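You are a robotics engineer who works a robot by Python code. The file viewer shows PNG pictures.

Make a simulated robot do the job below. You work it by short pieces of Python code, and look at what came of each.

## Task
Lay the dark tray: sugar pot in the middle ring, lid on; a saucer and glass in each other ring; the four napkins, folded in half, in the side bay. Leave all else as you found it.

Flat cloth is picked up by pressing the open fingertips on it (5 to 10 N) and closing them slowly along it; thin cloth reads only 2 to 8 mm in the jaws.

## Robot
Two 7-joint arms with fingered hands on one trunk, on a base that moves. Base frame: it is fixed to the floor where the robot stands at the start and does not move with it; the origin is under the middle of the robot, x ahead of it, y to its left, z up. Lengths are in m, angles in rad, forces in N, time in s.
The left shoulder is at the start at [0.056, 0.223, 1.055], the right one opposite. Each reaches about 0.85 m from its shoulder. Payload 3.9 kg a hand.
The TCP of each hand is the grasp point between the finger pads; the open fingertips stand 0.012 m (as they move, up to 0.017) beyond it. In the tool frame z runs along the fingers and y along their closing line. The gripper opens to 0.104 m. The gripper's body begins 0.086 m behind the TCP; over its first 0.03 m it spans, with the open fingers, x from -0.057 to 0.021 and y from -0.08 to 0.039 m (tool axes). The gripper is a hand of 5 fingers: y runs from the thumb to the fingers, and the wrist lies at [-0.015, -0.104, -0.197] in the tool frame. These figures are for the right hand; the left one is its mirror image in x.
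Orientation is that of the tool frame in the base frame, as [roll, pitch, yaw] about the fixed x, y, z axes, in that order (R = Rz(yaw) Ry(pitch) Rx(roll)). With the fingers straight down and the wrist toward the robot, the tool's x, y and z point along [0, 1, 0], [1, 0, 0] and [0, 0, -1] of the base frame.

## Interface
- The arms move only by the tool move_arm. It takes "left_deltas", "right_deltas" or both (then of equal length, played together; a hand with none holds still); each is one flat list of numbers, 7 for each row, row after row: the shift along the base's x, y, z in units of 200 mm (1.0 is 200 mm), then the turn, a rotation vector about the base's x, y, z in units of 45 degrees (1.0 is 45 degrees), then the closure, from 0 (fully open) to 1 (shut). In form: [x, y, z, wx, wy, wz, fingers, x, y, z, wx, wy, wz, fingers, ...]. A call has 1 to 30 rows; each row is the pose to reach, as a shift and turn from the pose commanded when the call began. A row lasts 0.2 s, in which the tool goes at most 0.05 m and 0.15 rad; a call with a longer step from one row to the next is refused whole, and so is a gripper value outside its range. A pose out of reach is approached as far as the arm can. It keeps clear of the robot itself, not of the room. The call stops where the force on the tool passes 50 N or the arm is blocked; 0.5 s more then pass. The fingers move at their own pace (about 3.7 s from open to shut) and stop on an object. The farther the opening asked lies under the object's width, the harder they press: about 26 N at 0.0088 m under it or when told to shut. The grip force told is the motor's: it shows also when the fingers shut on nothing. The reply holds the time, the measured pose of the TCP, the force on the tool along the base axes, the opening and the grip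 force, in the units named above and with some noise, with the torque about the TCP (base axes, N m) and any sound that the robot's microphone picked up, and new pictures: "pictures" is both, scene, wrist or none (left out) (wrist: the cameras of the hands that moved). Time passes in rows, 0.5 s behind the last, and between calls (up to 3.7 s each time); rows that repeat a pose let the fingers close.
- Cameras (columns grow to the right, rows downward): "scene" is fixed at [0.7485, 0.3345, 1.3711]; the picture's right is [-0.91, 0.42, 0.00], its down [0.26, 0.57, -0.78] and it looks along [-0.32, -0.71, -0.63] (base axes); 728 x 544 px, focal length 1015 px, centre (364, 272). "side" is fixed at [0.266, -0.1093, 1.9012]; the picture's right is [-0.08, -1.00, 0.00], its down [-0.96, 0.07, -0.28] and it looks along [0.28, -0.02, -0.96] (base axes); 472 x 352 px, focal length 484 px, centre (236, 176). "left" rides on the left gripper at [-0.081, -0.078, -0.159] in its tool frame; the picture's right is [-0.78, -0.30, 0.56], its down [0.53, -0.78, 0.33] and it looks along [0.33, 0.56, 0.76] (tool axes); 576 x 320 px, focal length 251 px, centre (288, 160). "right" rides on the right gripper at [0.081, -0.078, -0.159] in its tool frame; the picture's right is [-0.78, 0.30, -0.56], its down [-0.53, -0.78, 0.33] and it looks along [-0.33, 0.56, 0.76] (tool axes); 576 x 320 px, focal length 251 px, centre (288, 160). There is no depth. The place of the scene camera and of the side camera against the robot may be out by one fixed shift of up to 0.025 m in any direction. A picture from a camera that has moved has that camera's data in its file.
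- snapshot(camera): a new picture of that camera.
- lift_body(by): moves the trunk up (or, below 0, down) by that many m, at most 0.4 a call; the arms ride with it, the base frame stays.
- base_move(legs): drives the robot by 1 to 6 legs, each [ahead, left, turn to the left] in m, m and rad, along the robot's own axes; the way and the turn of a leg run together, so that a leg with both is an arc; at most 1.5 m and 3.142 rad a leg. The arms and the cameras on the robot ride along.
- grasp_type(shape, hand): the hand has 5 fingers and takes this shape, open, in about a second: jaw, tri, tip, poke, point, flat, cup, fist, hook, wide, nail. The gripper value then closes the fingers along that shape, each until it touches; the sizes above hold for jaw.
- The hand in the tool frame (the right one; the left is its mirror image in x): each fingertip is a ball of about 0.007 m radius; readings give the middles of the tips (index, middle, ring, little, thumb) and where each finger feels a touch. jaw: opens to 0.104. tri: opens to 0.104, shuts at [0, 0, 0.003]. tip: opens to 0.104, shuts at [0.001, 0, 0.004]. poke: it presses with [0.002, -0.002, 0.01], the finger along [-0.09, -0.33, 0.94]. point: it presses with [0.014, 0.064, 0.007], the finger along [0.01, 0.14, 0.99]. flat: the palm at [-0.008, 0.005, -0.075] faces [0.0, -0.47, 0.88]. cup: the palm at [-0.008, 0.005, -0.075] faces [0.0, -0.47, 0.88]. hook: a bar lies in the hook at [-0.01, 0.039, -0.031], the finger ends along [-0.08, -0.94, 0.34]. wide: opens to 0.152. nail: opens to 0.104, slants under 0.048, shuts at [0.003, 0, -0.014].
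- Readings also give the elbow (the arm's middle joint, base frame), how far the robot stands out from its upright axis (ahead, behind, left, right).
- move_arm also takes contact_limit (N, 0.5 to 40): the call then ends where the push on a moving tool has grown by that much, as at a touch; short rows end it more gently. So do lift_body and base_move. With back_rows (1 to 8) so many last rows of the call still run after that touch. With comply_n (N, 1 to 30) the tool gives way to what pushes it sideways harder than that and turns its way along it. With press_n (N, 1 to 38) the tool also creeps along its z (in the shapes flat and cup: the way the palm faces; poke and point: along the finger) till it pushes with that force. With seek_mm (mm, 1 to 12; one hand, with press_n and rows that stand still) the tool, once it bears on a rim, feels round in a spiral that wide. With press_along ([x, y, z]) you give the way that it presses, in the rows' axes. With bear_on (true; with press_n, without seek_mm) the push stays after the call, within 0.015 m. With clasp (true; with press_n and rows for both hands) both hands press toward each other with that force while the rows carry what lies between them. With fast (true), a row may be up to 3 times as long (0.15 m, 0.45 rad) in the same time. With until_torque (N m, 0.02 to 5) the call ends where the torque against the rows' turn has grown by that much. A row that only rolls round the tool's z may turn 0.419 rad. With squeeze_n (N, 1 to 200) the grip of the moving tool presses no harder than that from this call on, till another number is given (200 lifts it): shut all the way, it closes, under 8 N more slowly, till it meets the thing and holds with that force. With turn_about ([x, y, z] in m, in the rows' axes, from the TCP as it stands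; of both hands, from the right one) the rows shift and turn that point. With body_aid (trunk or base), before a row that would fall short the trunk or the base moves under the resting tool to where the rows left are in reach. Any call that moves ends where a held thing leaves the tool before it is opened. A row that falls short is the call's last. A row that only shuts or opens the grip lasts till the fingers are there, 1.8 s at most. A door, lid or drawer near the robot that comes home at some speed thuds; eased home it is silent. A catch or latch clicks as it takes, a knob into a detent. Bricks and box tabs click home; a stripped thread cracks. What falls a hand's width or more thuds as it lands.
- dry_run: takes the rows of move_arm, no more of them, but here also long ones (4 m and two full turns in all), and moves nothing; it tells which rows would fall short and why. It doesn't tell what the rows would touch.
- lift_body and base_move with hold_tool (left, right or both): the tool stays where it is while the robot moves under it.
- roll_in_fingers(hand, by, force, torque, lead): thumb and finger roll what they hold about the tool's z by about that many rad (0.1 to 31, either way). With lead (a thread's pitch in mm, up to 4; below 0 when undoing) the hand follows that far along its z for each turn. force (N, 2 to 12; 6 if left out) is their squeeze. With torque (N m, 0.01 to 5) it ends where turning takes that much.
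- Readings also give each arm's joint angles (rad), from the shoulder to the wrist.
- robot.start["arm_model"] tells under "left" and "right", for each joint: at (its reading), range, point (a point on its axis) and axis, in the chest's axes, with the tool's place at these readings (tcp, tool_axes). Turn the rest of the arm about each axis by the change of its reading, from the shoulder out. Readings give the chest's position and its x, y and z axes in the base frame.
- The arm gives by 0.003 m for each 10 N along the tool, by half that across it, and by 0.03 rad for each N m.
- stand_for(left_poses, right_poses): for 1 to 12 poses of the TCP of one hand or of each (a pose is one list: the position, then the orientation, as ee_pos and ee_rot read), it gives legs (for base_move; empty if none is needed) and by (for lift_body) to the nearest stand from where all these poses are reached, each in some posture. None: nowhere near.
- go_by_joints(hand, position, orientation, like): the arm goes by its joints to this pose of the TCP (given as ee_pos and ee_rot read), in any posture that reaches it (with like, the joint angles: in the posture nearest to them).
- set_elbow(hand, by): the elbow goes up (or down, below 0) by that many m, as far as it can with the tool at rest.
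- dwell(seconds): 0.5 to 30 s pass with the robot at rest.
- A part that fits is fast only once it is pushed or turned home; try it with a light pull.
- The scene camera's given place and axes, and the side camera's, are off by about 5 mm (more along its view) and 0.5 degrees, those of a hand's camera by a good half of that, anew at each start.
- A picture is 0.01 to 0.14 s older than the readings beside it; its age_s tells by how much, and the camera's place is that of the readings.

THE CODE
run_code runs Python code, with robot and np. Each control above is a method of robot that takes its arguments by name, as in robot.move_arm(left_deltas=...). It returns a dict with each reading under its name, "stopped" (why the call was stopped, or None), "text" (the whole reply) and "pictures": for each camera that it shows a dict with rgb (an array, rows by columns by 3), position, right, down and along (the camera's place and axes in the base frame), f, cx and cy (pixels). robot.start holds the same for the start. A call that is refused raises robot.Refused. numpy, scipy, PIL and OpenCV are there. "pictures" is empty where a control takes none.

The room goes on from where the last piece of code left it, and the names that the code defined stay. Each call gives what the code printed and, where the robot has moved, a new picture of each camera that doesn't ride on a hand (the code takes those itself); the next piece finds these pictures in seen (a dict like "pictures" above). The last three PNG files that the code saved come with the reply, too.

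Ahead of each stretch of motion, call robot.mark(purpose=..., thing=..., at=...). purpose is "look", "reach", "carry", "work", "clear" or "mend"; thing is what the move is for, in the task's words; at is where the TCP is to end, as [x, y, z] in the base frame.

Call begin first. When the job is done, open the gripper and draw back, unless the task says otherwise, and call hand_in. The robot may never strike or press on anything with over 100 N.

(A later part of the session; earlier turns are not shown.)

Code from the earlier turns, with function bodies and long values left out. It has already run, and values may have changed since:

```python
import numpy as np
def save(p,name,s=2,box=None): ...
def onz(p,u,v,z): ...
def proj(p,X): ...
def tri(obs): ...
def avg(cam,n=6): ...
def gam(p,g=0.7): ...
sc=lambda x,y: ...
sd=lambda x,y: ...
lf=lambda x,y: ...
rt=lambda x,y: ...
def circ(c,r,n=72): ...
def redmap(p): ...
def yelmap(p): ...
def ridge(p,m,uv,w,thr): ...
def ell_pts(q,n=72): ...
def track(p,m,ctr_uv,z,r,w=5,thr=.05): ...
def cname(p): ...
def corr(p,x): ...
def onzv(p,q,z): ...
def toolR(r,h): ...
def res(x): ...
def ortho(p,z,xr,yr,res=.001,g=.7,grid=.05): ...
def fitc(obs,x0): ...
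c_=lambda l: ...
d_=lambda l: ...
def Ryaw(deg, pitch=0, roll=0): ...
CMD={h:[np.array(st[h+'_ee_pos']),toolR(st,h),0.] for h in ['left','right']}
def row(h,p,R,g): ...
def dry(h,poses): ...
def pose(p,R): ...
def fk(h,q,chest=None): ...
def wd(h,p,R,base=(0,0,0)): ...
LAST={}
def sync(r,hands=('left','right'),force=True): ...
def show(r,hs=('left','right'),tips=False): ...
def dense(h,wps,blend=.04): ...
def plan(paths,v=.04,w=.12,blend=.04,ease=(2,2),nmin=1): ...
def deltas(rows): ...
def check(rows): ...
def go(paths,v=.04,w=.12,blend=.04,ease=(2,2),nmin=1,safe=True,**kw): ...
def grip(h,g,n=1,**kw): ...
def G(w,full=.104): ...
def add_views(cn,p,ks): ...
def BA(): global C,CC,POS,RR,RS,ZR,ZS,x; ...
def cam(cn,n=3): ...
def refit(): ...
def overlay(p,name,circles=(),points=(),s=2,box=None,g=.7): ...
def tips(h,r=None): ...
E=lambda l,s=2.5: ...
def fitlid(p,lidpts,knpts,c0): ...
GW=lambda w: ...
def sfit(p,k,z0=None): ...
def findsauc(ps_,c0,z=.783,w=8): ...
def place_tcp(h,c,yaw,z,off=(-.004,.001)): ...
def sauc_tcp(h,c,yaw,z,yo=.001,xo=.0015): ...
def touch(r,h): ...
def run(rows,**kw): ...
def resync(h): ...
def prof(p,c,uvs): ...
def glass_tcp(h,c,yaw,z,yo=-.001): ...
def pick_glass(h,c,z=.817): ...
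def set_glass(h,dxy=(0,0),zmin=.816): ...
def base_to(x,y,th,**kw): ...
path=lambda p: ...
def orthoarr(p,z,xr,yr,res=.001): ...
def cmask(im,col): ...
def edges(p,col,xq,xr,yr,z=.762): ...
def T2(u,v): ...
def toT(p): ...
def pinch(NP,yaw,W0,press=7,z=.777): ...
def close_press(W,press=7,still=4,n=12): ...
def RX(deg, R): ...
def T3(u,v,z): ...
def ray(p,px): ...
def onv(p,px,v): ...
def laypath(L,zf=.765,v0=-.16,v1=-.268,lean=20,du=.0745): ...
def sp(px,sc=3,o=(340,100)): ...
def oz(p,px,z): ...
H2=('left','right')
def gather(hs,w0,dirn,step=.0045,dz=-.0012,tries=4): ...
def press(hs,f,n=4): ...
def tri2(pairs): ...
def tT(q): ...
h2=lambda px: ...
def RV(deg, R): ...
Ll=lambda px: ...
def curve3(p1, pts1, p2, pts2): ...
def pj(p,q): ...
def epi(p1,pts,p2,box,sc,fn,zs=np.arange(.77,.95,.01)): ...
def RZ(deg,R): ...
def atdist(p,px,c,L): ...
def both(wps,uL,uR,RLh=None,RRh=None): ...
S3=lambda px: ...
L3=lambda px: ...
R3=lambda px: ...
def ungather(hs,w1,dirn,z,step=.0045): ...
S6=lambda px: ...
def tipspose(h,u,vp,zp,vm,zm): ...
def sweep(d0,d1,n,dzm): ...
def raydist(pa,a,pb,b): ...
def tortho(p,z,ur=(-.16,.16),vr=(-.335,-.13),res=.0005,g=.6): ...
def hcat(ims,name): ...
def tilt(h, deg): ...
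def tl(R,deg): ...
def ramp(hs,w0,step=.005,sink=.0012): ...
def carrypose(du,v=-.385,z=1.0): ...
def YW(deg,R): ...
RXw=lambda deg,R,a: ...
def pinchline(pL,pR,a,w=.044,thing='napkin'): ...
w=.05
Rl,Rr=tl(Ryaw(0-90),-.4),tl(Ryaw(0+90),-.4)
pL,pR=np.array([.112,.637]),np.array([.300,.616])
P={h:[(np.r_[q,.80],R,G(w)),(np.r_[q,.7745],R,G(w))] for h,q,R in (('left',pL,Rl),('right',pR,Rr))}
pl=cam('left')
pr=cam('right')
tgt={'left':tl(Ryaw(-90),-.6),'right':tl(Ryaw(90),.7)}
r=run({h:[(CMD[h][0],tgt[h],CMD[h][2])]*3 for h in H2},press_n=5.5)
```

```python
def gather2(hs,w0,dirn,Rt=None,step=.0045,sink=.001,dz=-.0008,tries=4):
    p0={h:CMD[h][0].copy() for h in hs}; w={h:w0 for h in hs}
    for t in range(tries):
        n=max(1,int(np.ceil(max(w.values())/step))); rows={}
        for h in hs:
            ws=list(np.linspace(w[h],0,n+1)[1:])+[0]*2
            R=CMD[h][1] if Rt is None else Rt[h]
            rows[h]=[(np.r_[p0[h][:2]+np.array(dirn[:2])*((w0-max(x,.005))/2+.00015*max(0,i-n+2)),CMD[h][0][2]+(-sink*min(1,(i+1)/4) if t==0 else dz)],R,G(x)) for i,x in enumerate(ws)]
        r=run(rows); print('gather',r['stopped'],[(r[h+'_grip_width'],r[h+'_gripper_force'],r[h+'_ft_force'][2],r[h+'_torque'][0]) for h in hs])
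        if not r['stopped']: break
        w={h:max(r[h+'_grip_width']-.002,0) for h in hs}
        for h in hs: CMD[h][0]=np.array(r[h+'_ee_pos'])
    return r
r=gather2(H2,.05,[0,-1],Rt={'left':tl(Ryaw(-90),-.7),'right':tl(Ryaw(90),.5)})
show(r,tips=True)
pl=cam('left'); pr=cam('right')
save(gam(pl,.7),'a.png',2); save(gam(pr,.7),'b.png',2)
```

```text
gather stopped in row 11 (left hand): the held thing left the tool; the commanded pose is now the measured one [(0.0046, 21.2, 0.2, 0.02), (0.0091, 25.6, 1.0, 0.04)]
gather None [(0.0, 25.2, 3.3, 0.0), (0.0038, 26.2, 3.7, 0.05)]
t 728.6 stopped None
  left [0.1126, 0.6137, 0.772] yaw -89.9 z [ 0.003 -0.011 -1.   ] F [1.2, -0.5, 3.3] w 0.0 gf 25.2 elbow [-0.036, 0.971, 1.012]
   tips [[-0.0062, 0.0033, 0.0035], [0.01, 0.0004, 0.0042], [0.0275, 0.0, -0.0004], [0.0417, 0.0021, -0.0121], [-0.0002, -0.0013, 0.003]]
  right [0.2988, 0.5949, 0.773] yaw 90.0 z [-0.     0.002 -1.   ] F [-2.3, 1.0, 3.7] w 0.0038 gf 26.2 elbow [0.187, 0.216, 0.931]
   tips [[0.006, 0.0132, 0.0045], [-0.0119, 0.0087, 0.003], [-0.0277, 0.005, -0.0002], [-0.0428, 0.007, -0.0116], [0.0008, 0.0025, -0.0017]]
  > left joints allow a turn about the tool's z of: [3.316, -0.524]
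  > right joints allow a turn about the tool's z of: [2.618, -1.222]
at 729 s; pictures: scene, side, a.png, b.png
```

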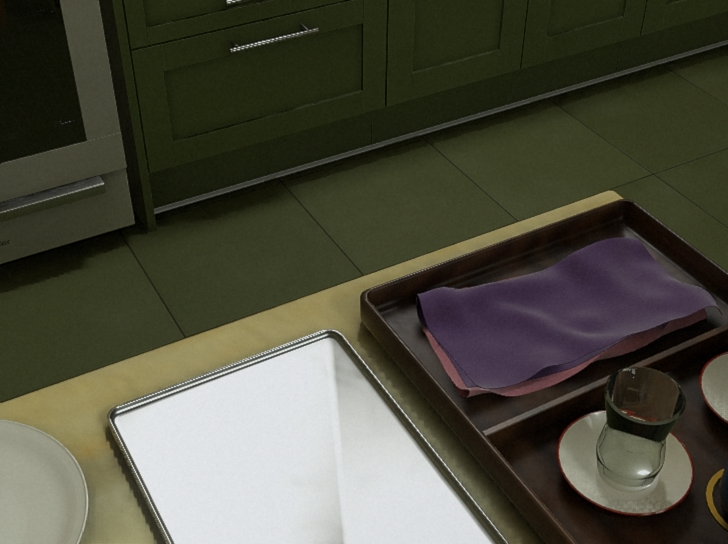

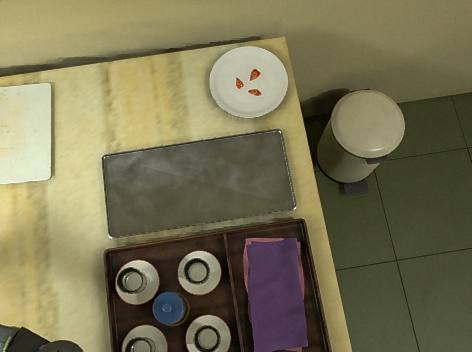

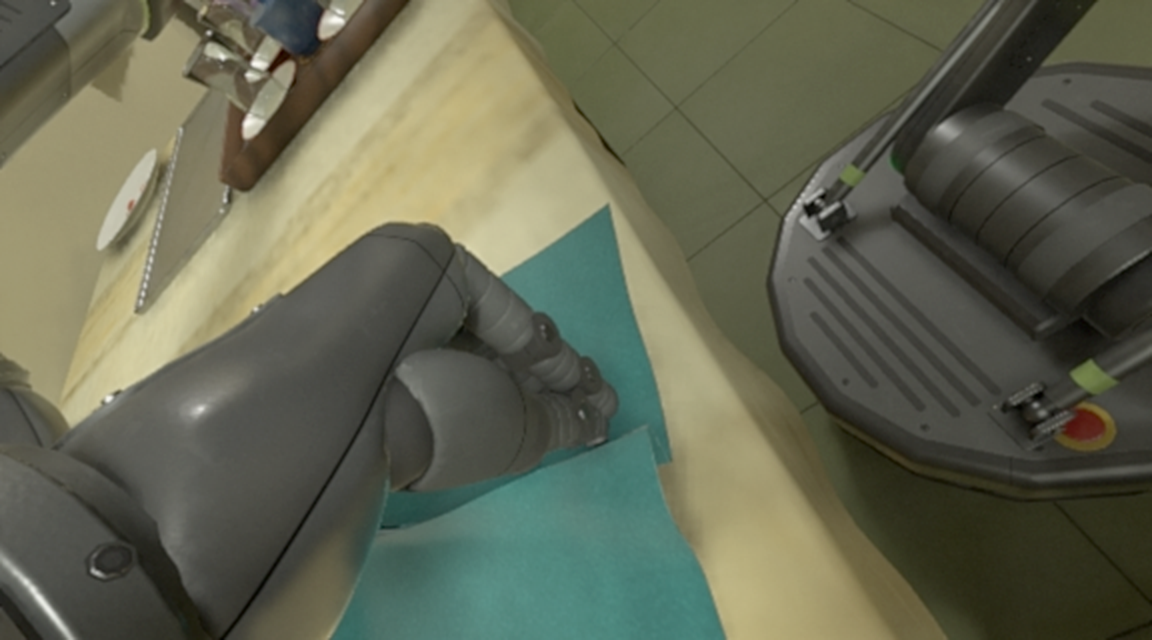

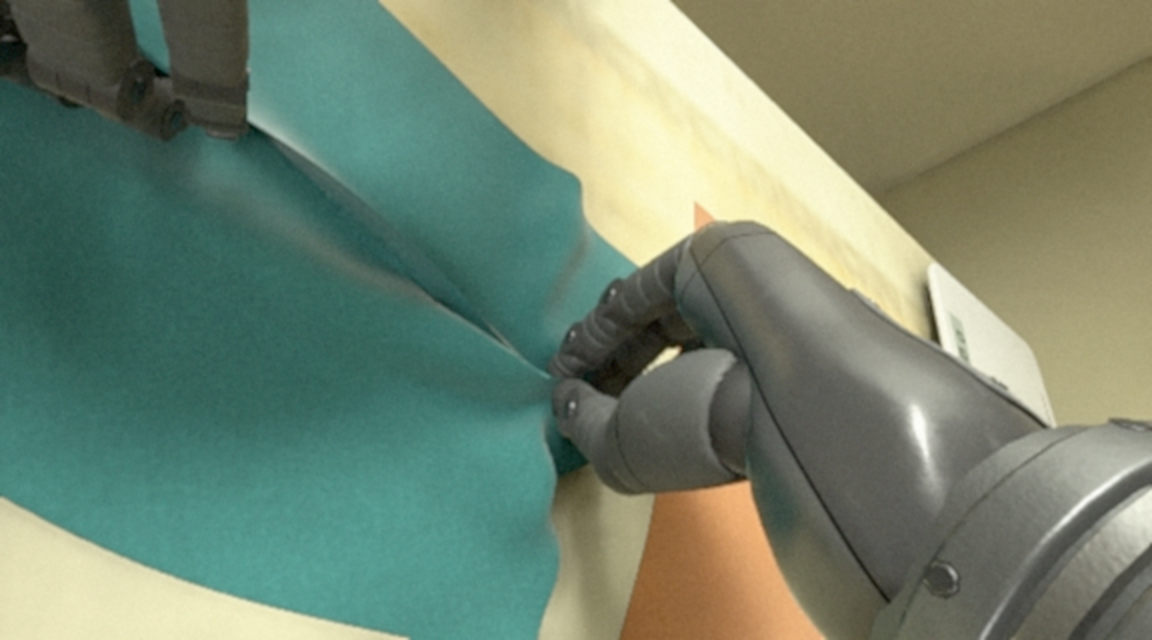

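```python
save(gam(pl,.7),'a.png',5,(170,150,400,320)); save(gam(pr,.7),'b.png',3.5,(60,0,380,320))
hcat([ortho(pl,.762,(.03,.38),(.47,.80),.0006),ortho(pr,.762,(.03,.38),(.47,.80),.0006)],'c.png')
for z in (.762,.77,.78,.79):
    print(z,oz(pl,(324,213.5),z),oz(pl,(334,231),z),oz(pl,(192,264),z),oz(pr,(125,60),z),oz(pr,(200,124),z),oz(pr,(250,170),z))
```

```text
0.762 [0.09334405 0.62552197 0.762     ] [0.09144825 0.63985013 0.762     ] [0.23697896 0.60589916 0.762     ] [0.15109908 0.63046382 0.762     ] [0.21396809 0.62044487 0.762     ] [0.2637447  0.61017199 0.762     ]
0.77 [0.09038451 0.62861107 0.77      ] [0.08858104 0.6422414  0.77      ] [0.22702384 0.60994397 0.77      ] [0.15419315 0.62511607 0.77      ] [0.21411035 0.61556753 0.77      ] [0.26154986 0.60577698 0.77      ]
0.78 [0.08668507 0.63247244 0.78      ] [0.08499702 0.64523048 0.78      ] [0.21457993 0.61499998 0.78      ] [0.15806075 0.6184314  0.78      ] [0.21428818 0.60947087 0.78      ] [0.25880631 0.60028323 0.78      ]
0.79 [0.08298564 0.63633382 0.79      ] [0.081413   0.64821956 0.79      ] [0.20213602 0.62005599 0.79      ] [0.16192835 0.61174672 0.79      ] [0.21446601 0.6033742  0.79      ] [0.25606276 0.59478947 0.79      ]
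at 729 s; pictures: a.png, b.png, c.png
```

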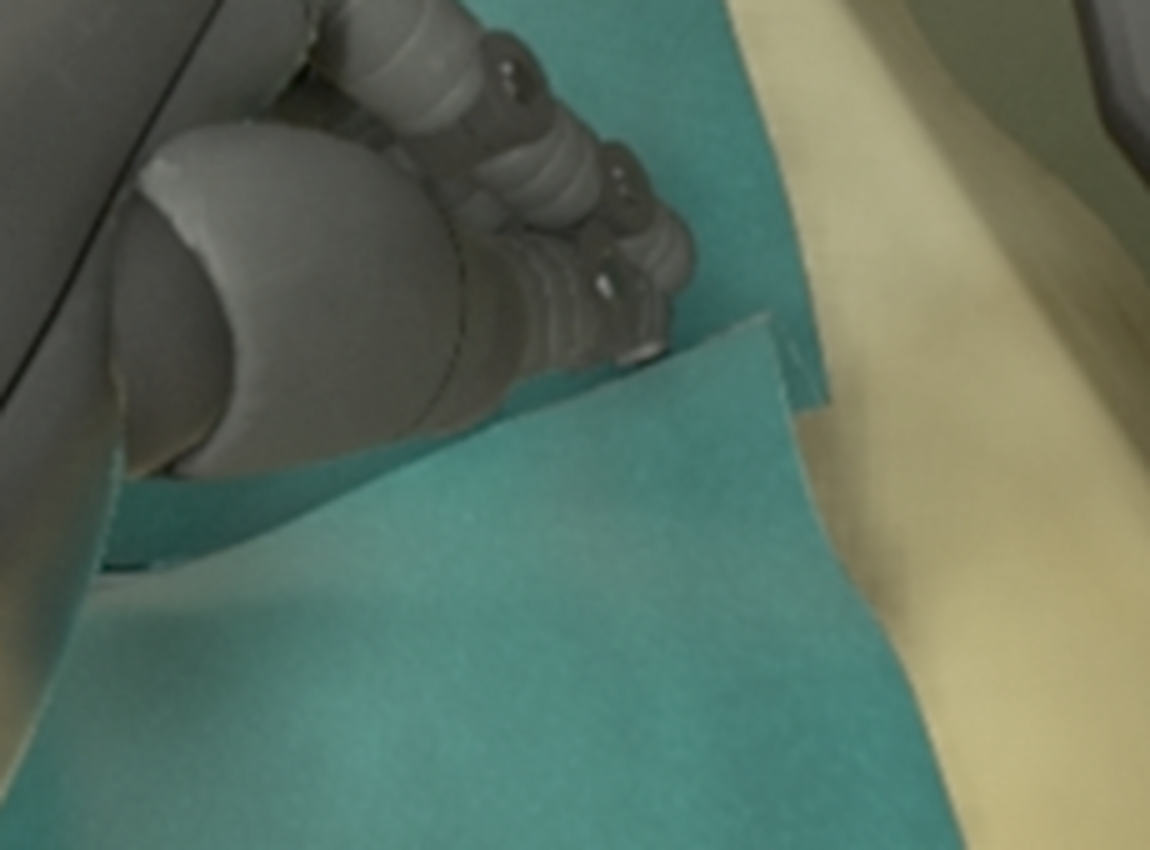

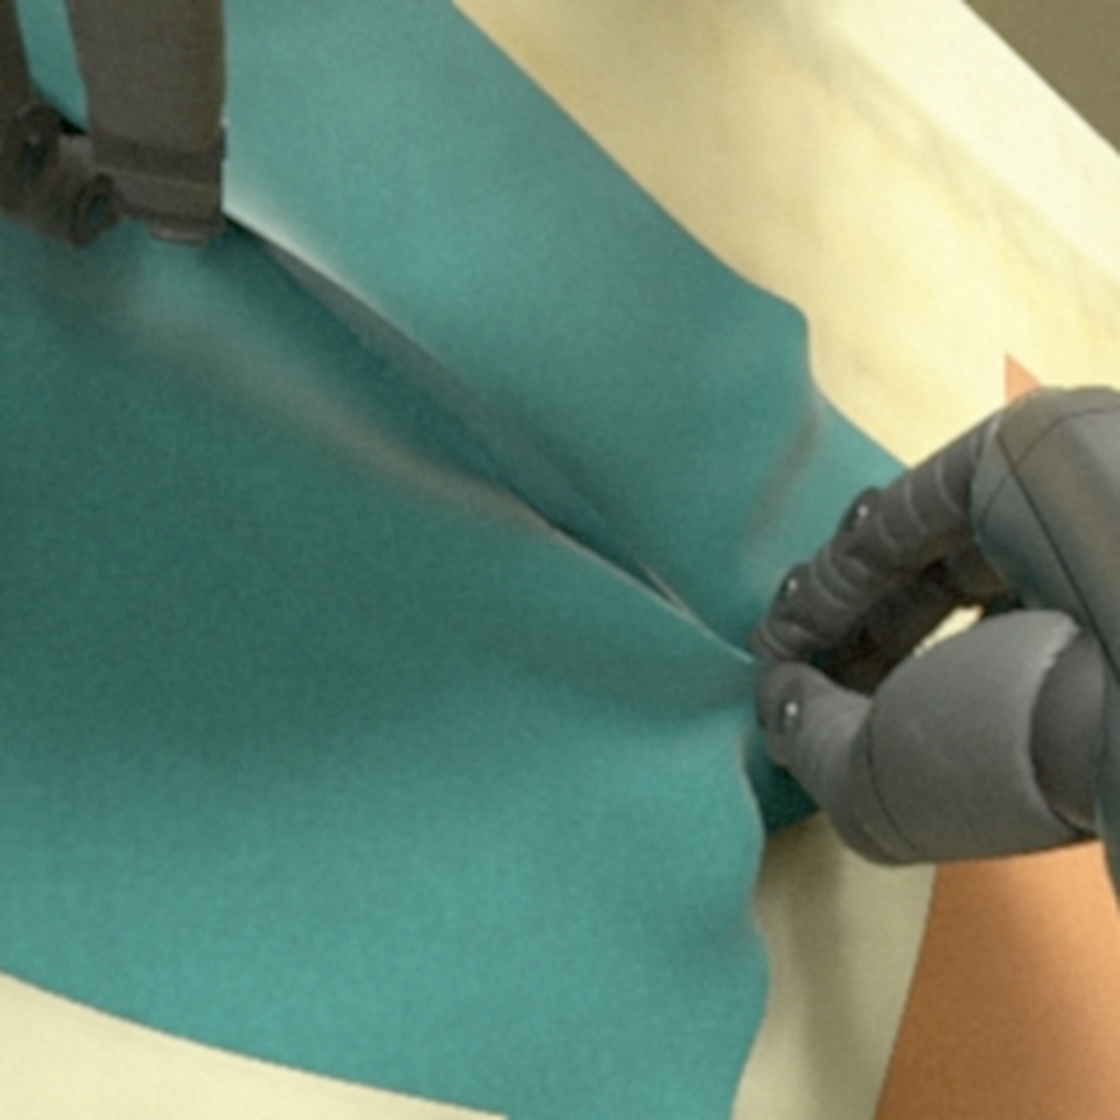

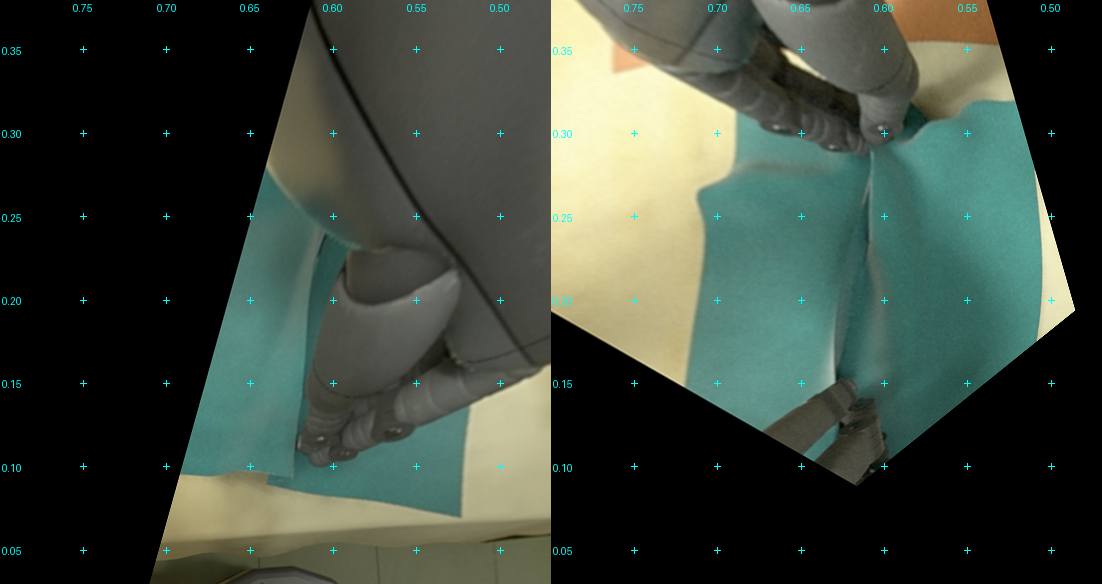

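```python
robot.mark(purpose='mend',thing='teal napkin',at=[.299,.62,.772])
w1=.054; n=10
p0={h:CMD[h][0].copy() for h in H2}; print(p0)
Rt={'left':tl(Ryaw(-90),0.0),'right':tl(Ryaw(90),.3)}
dzz={'left':.0003,'right':-.001}
rows={h:[(p0[h]+[0,(w1*(i+1)/n)/2,dzz[h]*min(1,(i+1)/4)],Rt[h],G(w1*(i+1)/n)) for i in range(n)] for h in H2}
r=run(rows); show(r,tips=True); print([(r[h+'_torque']) for h in H2])
pl=cam('left'); pr=cam('right')
save(gam(pl,.7),'a.png',2); save(gam(pr,.7),'b.png',2)
hcat([ortho(pl,.762,(.03,.38),(.47,.80),.0006),ortho(pr,.762,(.03,.38),(.47,.80),.0006)],'c.png')
```

```text
{'left': array([0.1122 , 0.61365, 0.7706 ]), 'right': array([0.2998 , 0.59425, 0.7718 ])}
t 731.3 stopped None
  left [0.1115, 0.64, 0.7716] yaw -89.9 z [-0.002 -0.002 -1.   ] F [-0.3, -2.1, 2.9] w 0.057 gf 0.9 elbow [-0.058, 0.98, 1.017]
   tips [[-0.0067, 0.043, 0.0034], [0.0116, 0.0327, 0.0029], [0.0278, 0.0346, 0.0008], [0.0422, 0.0354, -0.0123], [-0.0003, -0.0372, 0.0016]]
  right [0.3, 0.6208, 0.7713] yaw 89.9 z [ 0.004  0.    -1.   ] F [0.0, -0.1, 1.5] w 0.0433 gf 9.6 elbow [0.187, 0.242, 0.933]
   tips [[0.0057, 0.0232, 0.0033], [-0.0109, 0.0315, 0.0031], [-0.0272, 0.0278, 0.0003], [-0.0432, 0.0302, -0.0119], [0.0014, -0.0229, 0.0021]]
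  > left joints allow a turn about the tool's z of: [3.316, -0.524]
  > right joints allow a turn about the tool's z of: [2.269, -1.047]
[[0.02, -0.02, -0.02], [0.05, -0.03, 0.02]]
at 732 s; pictures: scene, side, a.png, b.png, c.png
```

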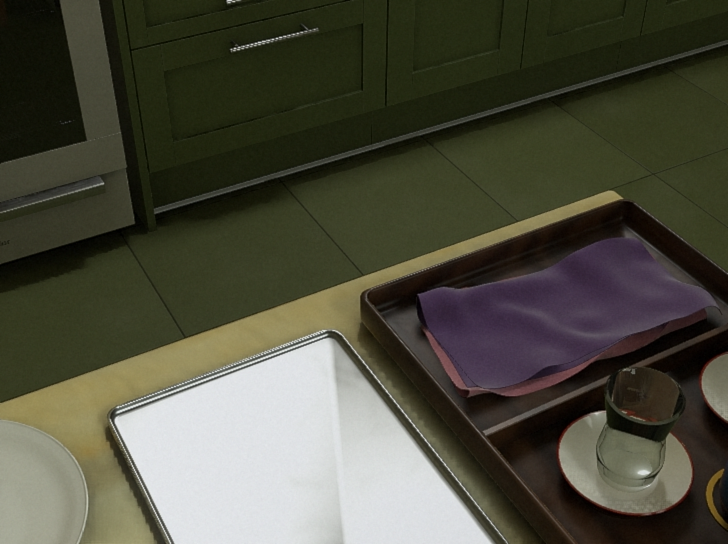

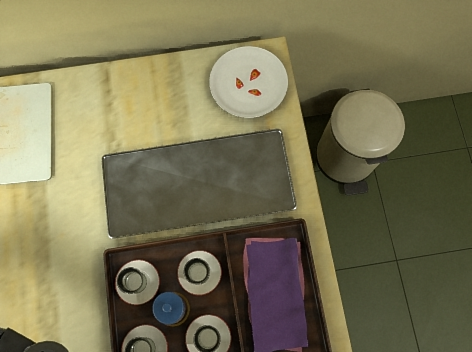

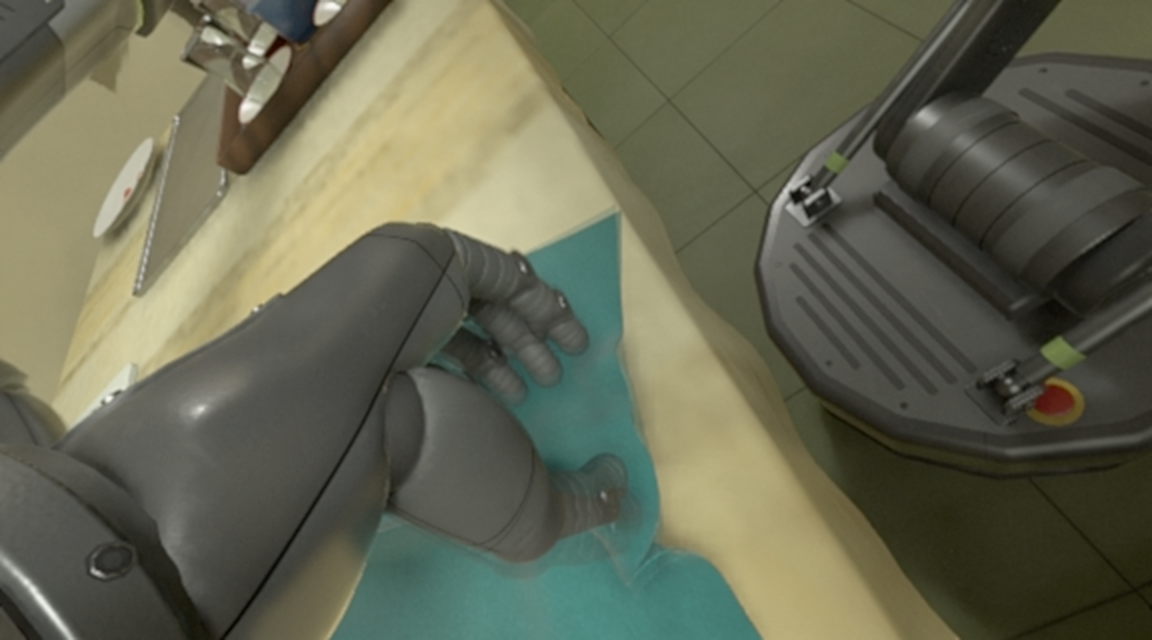

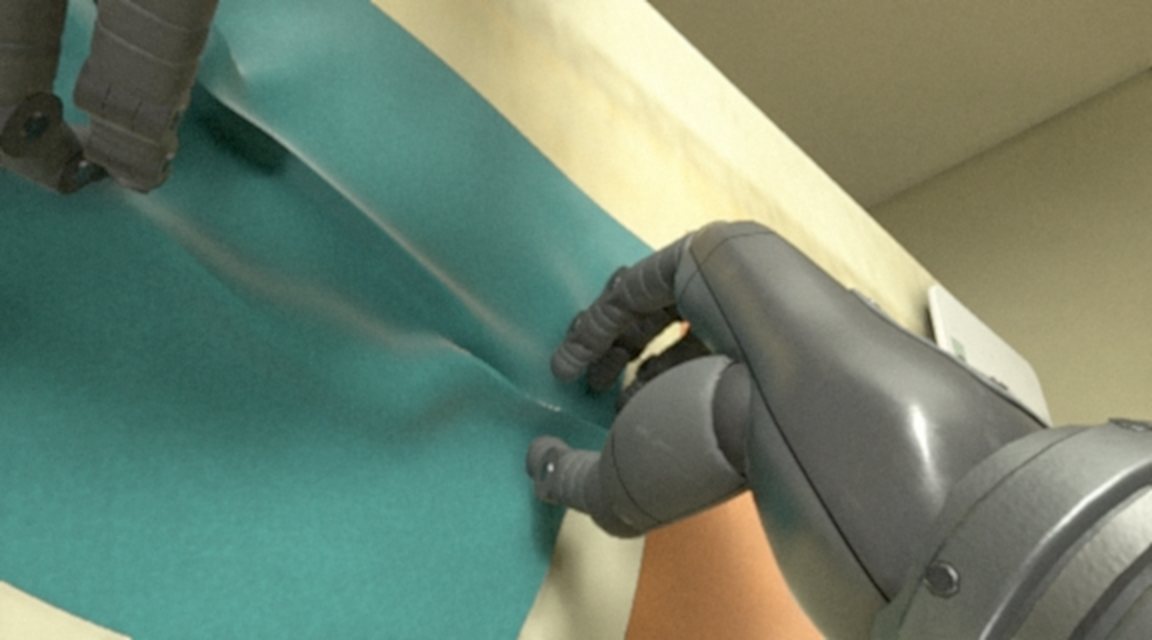

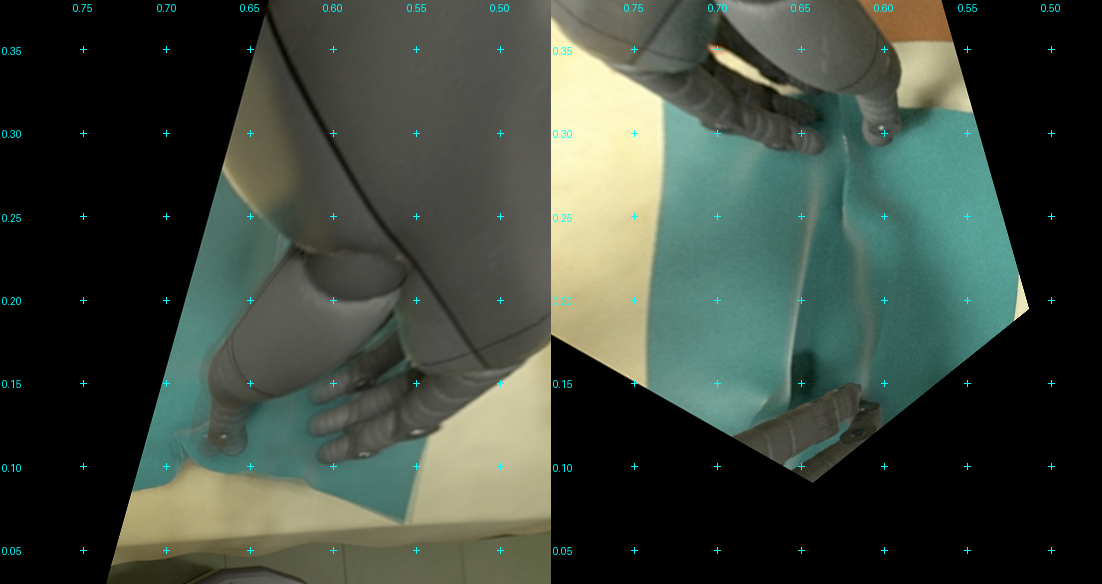

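```python
pl=cam('left'); pr=cam('right')
save(gam(pl,.7),'a.png',2); save(gam(pr,.7),'b.png',2)
hcat([ortho(pl,.762,(.03,.38),(.47,.80),.0006),ortho(pr,.762,(.03,.38),(.47,.80),.0006)],'c.png')
```

```text
at 732 s; pictures: a.png, b.png, c.png
```

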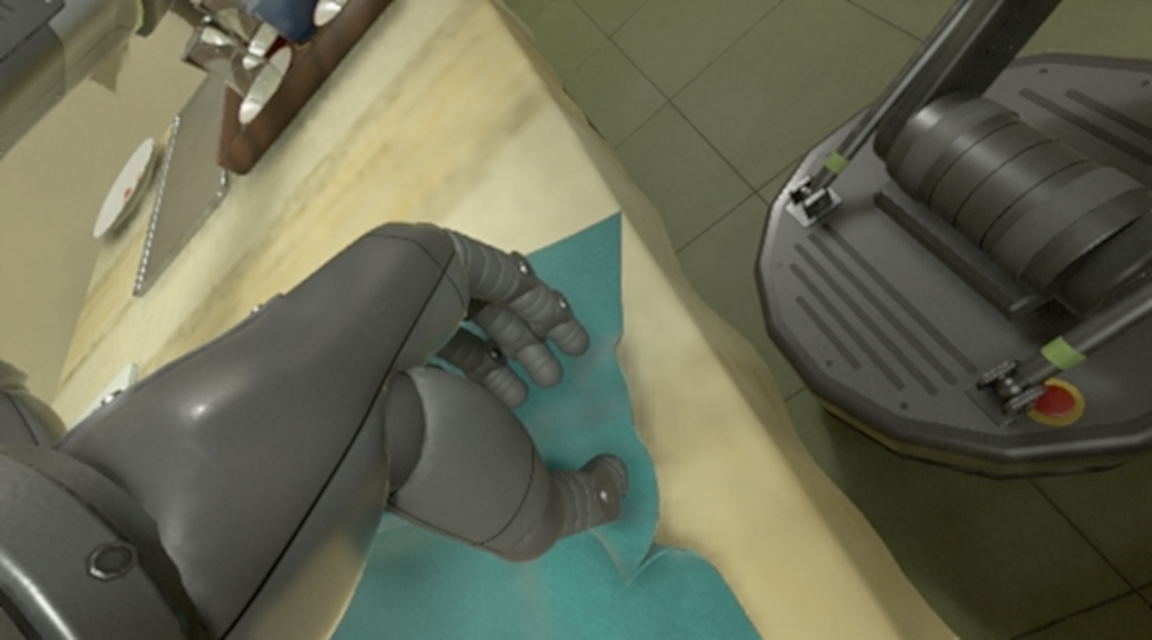

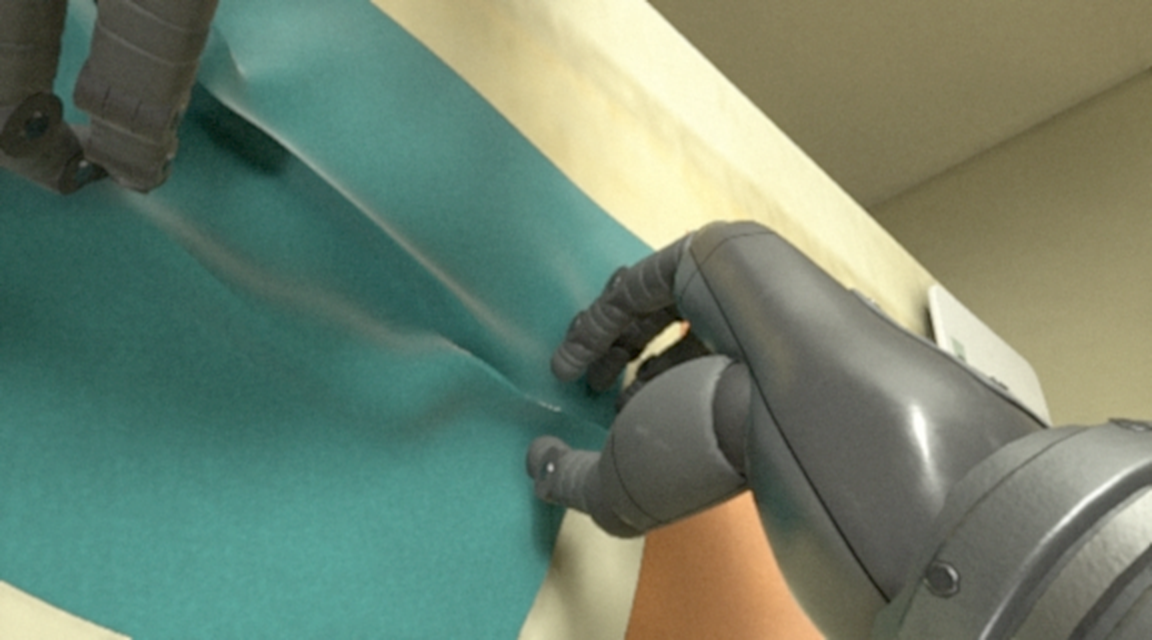

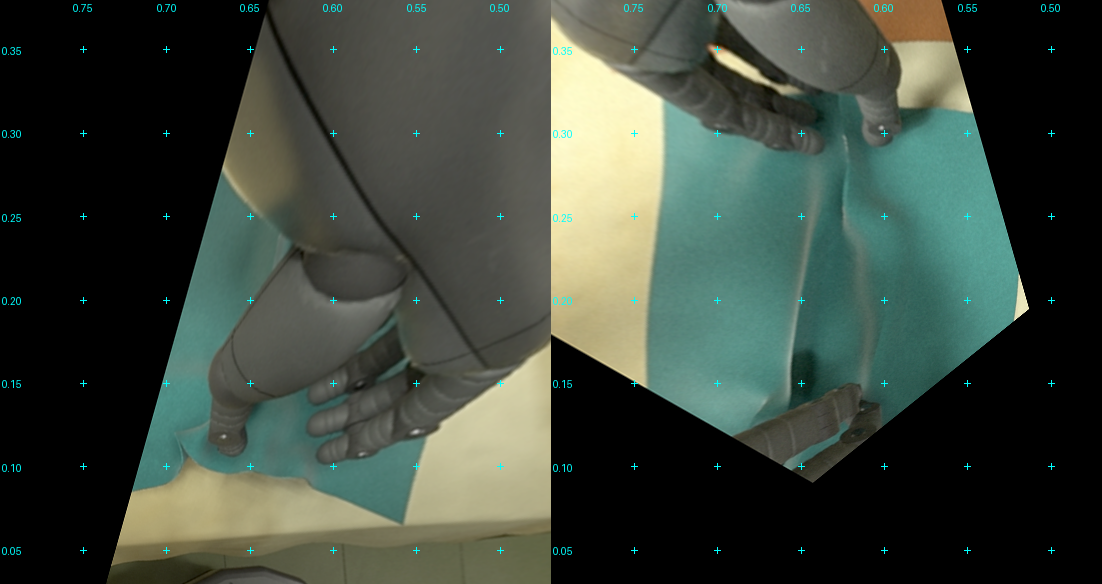

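```python
robot.mark(purpose='mend',thing='teal napkin',at=[.295,.51,.772])
for h in H2: CMD[h][0]=np.array(LAST['r'][h+'_ee_pos'])
w=.04
Rl,Rr=tl(Ryaw(-90),4),tl(Ryaw(90),-4)
A={'left':np.array([.110,.590,.7765]),'right':np.array([.295,.563,.7755])}
P={}
for h,R in (('left',Rl),('right',Rr)):
    p=CMD[h][0]; P[h]=[(p+[0,0,.03],R,G(.05)),(A[h]+[0,0,.027],R,G(w)),(A[h],R,G(w))]
r=go(P,v=.02,blend=.015,ease=(2,4)); show(r,tips=True)
r=press(H2,3)
D={'left':-.075,'right':-.052}
r=go({h:[(CMD[h][0]+[0,D[h],0],CMD[h][1],CMD[h][2])] for h in H2},v=.012,press_n=3); show(r,tips=True)
```

```text
t 734.5 stopped None
  left [0.1098, 0.5907, 0.7755] yaw -89.9 z [-0.002  0.068 -0.998] F [-0.1, -0.6, -0.5] w 0.038 gf 0.0 elbow [-0.002, 0.955, 1.008]
   tips [[-0.0057, 0.0266, 0.0039], [0.0106, 0.0269, 0.0038], [0.0267, 0.028, 0.0002], [0.0411, 0.0301, -0.012], [0.0, -0.0284, 0.0023]]
  right [0.2949, 0.563, 0.7745] yaw 89.9 z [ 0.004  0.077 -0.997] F [-0.4, 0.1, 1.2] w 0.0403 gf 0.1 elbow [0.175, 0.175, 0.915]
   tips [[0.0064, 0.0269, 0.0039], [-0.0113, 0.0268, 0.0046], [-0.0272, 0.0278, 0.0003], [-0.0432, 0.0302, -0.0119], [0.0006, -0.0282, 0.0027]]
  > left joints allow a turn about the tool's z of: [3.316, -0.524]
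  > right joints allow a turn about the tool's z of: [3.491, -1.745]
press None [([0.1102, 0.5906, 0.7739], [0.1, -1.3, 2.5]), ([0.2949, 0.5633, 0.7748], [-0.6, -0.5, 5.1])]
t 738.1 stopped None
  left [0.1099, 0.5165, 0.7744] yaw -89.8 z [ 0.002  0.07  -0.998] F [0.1, 2.1, 5.3] w 0.0391 gf 0.1 elbow [0.066, 0.903, 0.988]
   tips [[-0.0056, 0.0269, 0.0041], [0.0114, 0.0281, 0.004], [0.0267, 0.028, 0.0002], [0.0411, 0.0301, -0.012], [0.0, -0.0284, 0.0023]]
  right [0.295, 0.5126, 0.7746] yaw 89.9 z [ 0.005  0.078 -0.997] F [-0.3, 3.0, 5.6] w 0.0399 gf 0.0 elbow [0.163, 0.131, 0.912]
   tips [[0.0064, 0.0269, 0.0039], [-0.0113, 0.0268, 0.0046], [-0.0272, 0.0278, 0.0003], [-0.0432, 0.0302, -0.0119], [-0.0003, -0.0264, 0.003]]
  > left joints allow a turn about the tool's z of: [3.491, -0.698]
  > right joints allow a turn about the tool's z of: [3.142, -2.443]
at 738 s; pictures: scene, side
```

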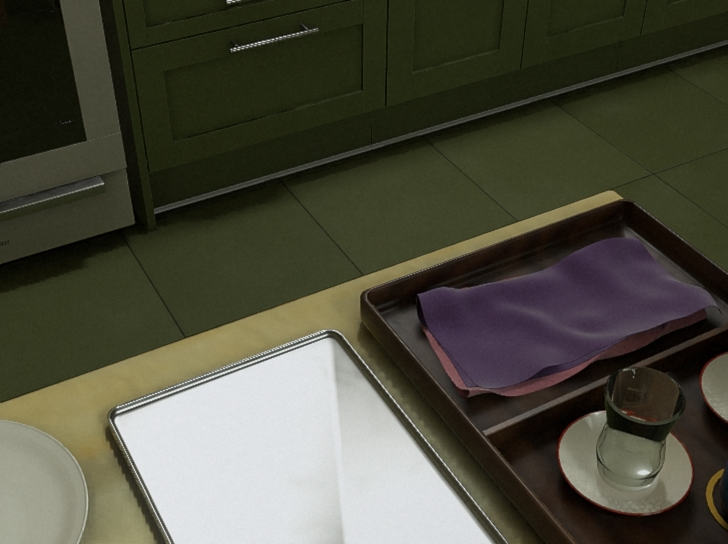

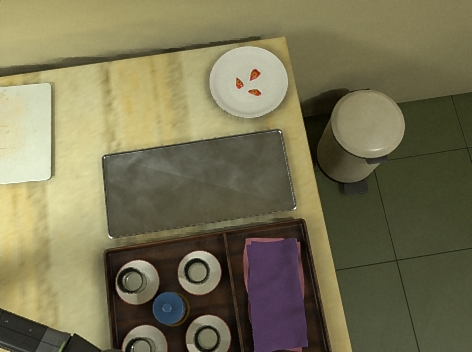

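```python
pl=cam('left'); pr=cam('right')
save(gam(pl,.7),'a.png',2); save(gam(pr,.7),'b.png',2)
hcat([ortho(pl,.762,(.03,.38),(.42,.75),.0006),ortho(pr,.762,(.03,.38),(.42,.75),.0006)],'c.png')
```

```text
at 738 s; pictures: a.png, b.png, c.png
```

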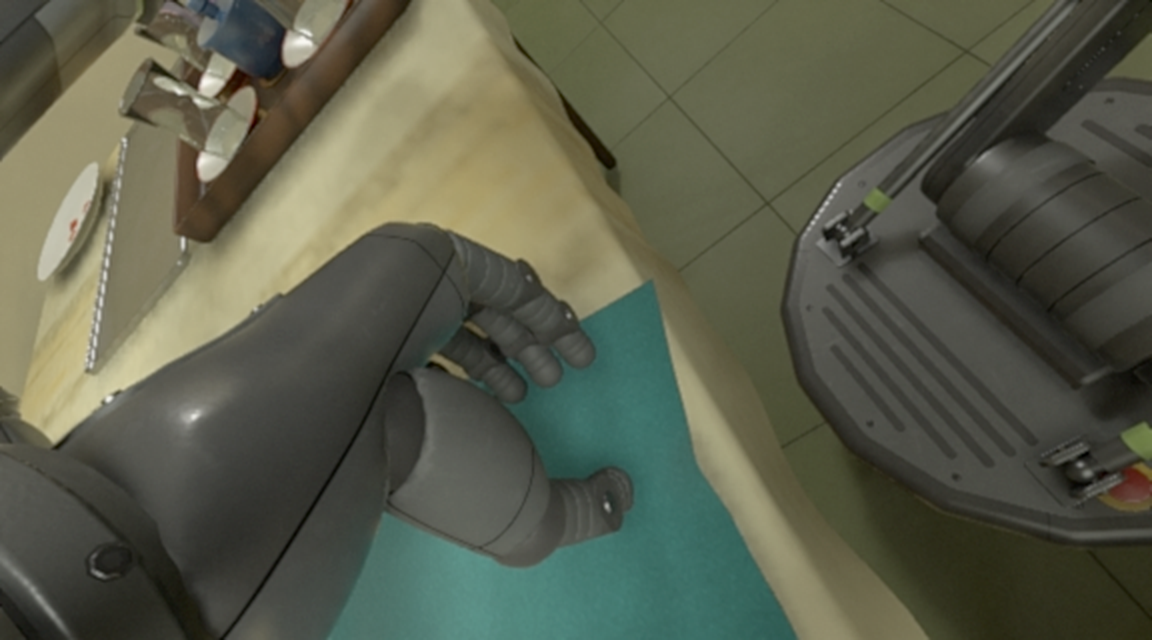

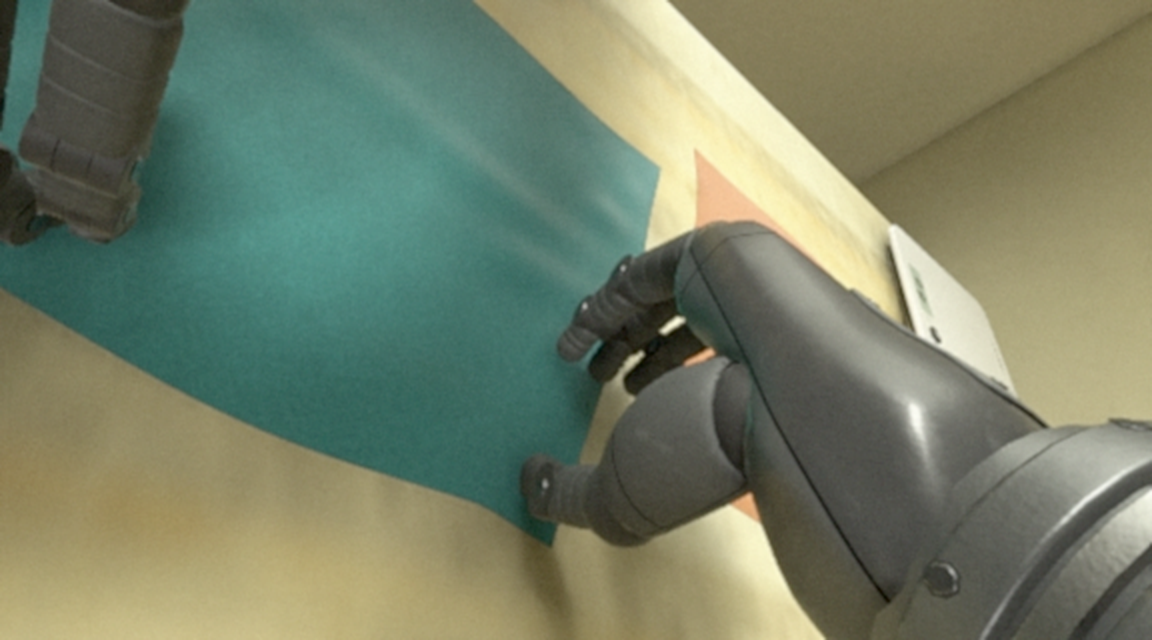

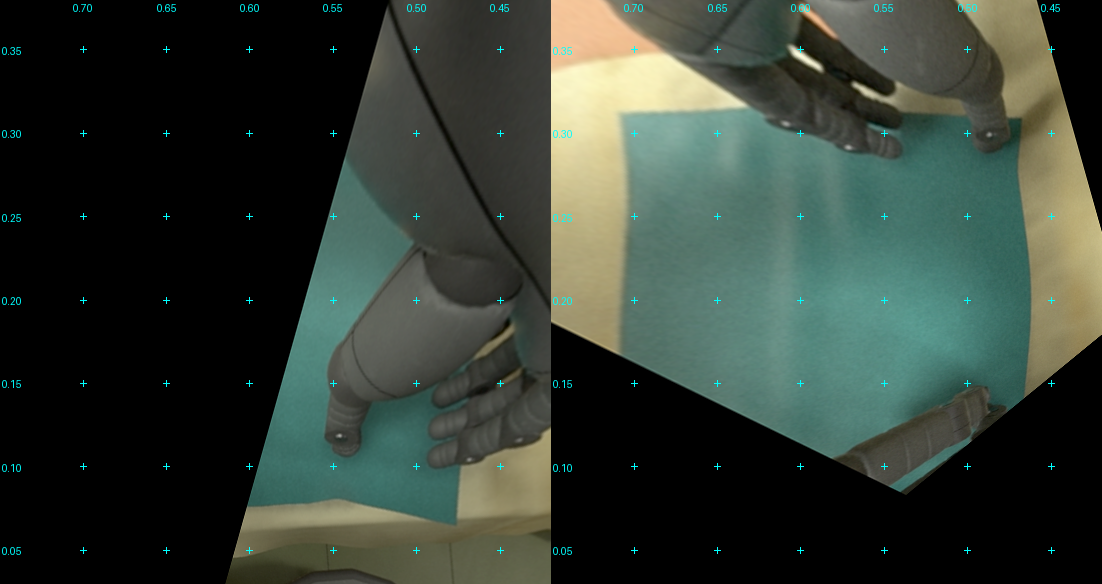

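```python
robot.mark(purpose='reach',thing='teal napkin',at=[.287,.588,.772])
for h in H2: CMD[h][0]=np.array(LAST['r'][h+'_ee_pos'])
w=.04
Rl,Rr=tl(Ryaw(-91.5),-.6),tl(Ryaw(88.5),.2)
A={'left':np.array([.100,.594,.825]),'right':np.array([.287,.5875,.825])}
P={h:[(CMD[h][0]+[0,0,.035],R,G(w)),(A[h],R,G(w))] for h,R in (('left',Rl),('right',Rr))}
r=go(P,v=.025,blend=.025,ease=(2,3)); show(r,tips=True); print([(r[h+'_torque']) for h in H2])
pl=cam('left'); pr=cam('right')
hcat([ortho(pl,.762,(.03,.38),(.42,.75),.0006),ortho(pr,.762,(.03,.38),(.42,.75),.0006)],'c.png')
edges(pr,'teal',[.085,.1,.12,.15,.2,.25,.28],(.03,.38),(.42,.75)); edges(pl,'teal',[.085,.1,.11],(.03,.38),(.42,.75))
```

```text
t 739.9 stopped None
  left [0.1003, 0.5938, 0.8229] yaw -91.5 z [ 0.005 -0.011 -1.   ] F [0.2, -0.6, -0.7] w 0.0388 gf 0.0 elbow [-0.024, 0.967, 1.018]
   tips [[-0.0056, 0.0269, 0.0041], [0.0117, 0.0267, 0.0048], [0.0267, 0.028, 0.0002], [0.0411, 0.0301, -0.012], [0.0, -0.0284, 0.0023]]
  right [0.2867, 0.5863, 0.8226] yaw 88.7 z [ 0.003  0.002 -1.   ] F [-0.4, 0.0, -0.6] w 0.0395 gf 0.0 elbow [0.191, 0.205, 0.945]
   tips [[0.0064, 0.0269, 0.0039], [-0.0113, 0.0268, 0.0046], [-0.0272, 0.0278, 0.0003], [-0.0432, 0.0302, -0.0119], [0.0004, -0.0282, 0.0027]]
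  > left joints allow a turn about the tool's z of: [3.316, -0.349]
  > right joints allow a turn about the tool's z of: [2.793, -1.571]
[[0.04, 0.01, -0.04], [0.01, -0.07, -0.03]]
   0.085 0.592 0.708 0.65
   0.1 0.625 0.707 0.666
   0.12 0.54 0.707 0.6235
   0.15 0.502 0.708 0.605
   0.2 0.479 0.707 0.593
   0.25 0.492 0.703 0.5975
   0.28 0.499 0.703 0.601
   0.085 0.476 0.679 0.5775
   0.1 0.475 0.674 0.5745
   0.11 0.475 0.671 0.573
at 740 s; pictures: scene, side, c.png
```

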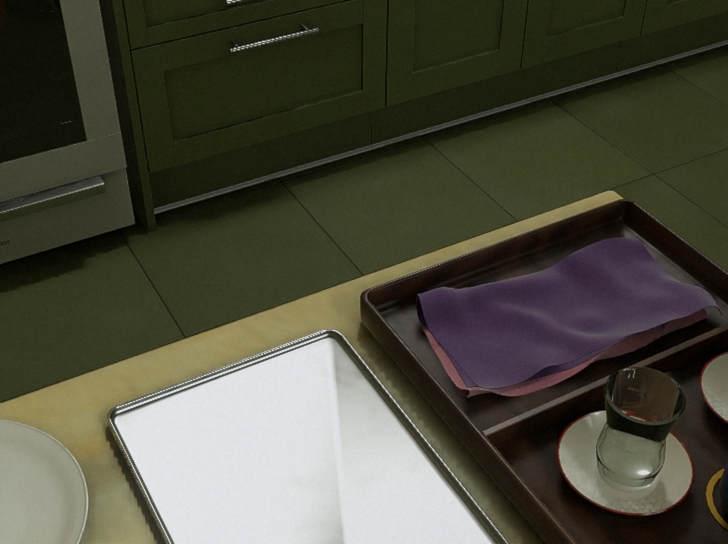

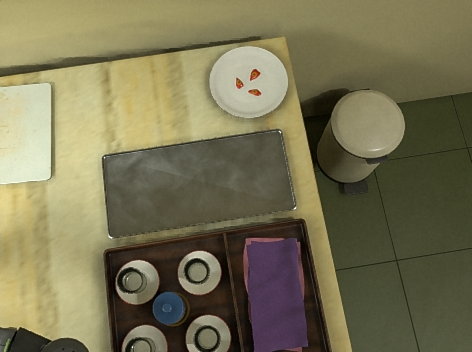

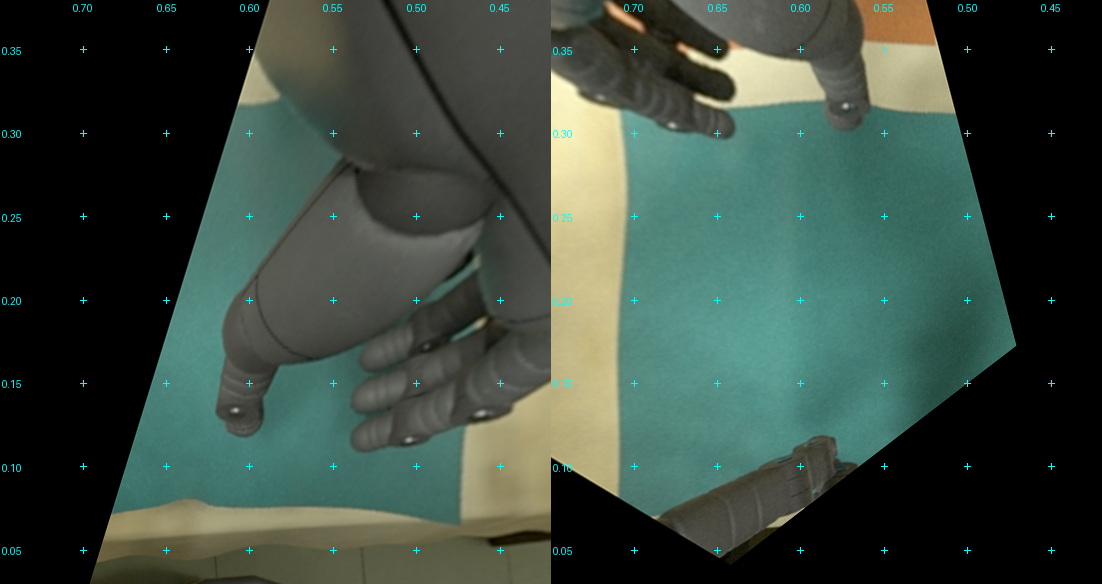

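```python
Rl,Rr=tl(Ryaw(-91.5),-.9),tl(Ryaw(88.5),-.1)
A={'left':np.array([.099,.593,.7738]),'right':np.array([.288,.5875,.7738])}
r=go({h:[(A[h],R,G(w))] for h,R in (('left',Rl),('right',Rr))},v=.02,ease=(2,4)); print([(r[h+'_torque'],r[h+'_ft_force']) for h in H2])
r=press(H2,8,5); print([(r[h+'_torque'],r[h+'_grip_width']) for h in H2]); show(r,tips=True)
```

```text
[([0.09, 0.0, -0.01], [0.0, -0.8, 1.6]), ([-0.12, -0.02, 0.0], [-0.2, -0.1, 2.5])]
press None [([0.0992, 0.5917, 0.7722], [0.7, 0.1, 7.5]), ([0.2881, 0.5852, 0.7716], [-0.6, -2.7, 8.6])]
[([0.15, 0.03, -0.02], 0.0395), ([-0.33, -0.01, -0.01], 0.0376)]
t 742.7 stopped None
  left [0.0992, 0.5917, 0.7722] yaw -91.6 z [ 0.005 -0.009 -1.   ] F [0.7, 0.1, 7.5] w 0.0395 gf 0.0 elbow [-0.023, 0.964, 1.001]
   tips [[-0.0062, 0.0263, 0.004], [0.0117, 0.0267, 0.0048], [0.0267, 0.028, 0.0002], [0.0411, 0.0301, -0.012], [0.0, -0.0284, 0.0023]]
  right [0.2881, 0.5852, 0.7716] yaw 88.6 z [ 0.     0.004 -1.   ] F [-0.6, -2.7, 8.6] w 0.0376 gf 2.0 elbow [0.181, 0.205, 0.919]
   tips [[0.0057, 0.0222, 0.0026], [-0.0105, 0.0237, 0.0031], [-0.0266, 0.021, 0.0006], [-0.0431, 0.0226, -0.0125], [-0.0003, -0.0272, 0.003]]
  > left_mean force: [0.14, -0.04, 7.41]
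  > left_touch: [-, -, -, -, [-0.004, -0.032, 0.0124]]
  > right_mean force: [-0.27, -1.42, 6.86]
  > right_touch: [-, -, -, -, [0.0042, -0.0309, 0.0115]]
  > left joints allow a turn about the tool's z of: [3.491, -0.524]
  > right joints allow a turn about the tool's z of: [2.793, -1.396]
at 743 s; pictures: scene, side
```

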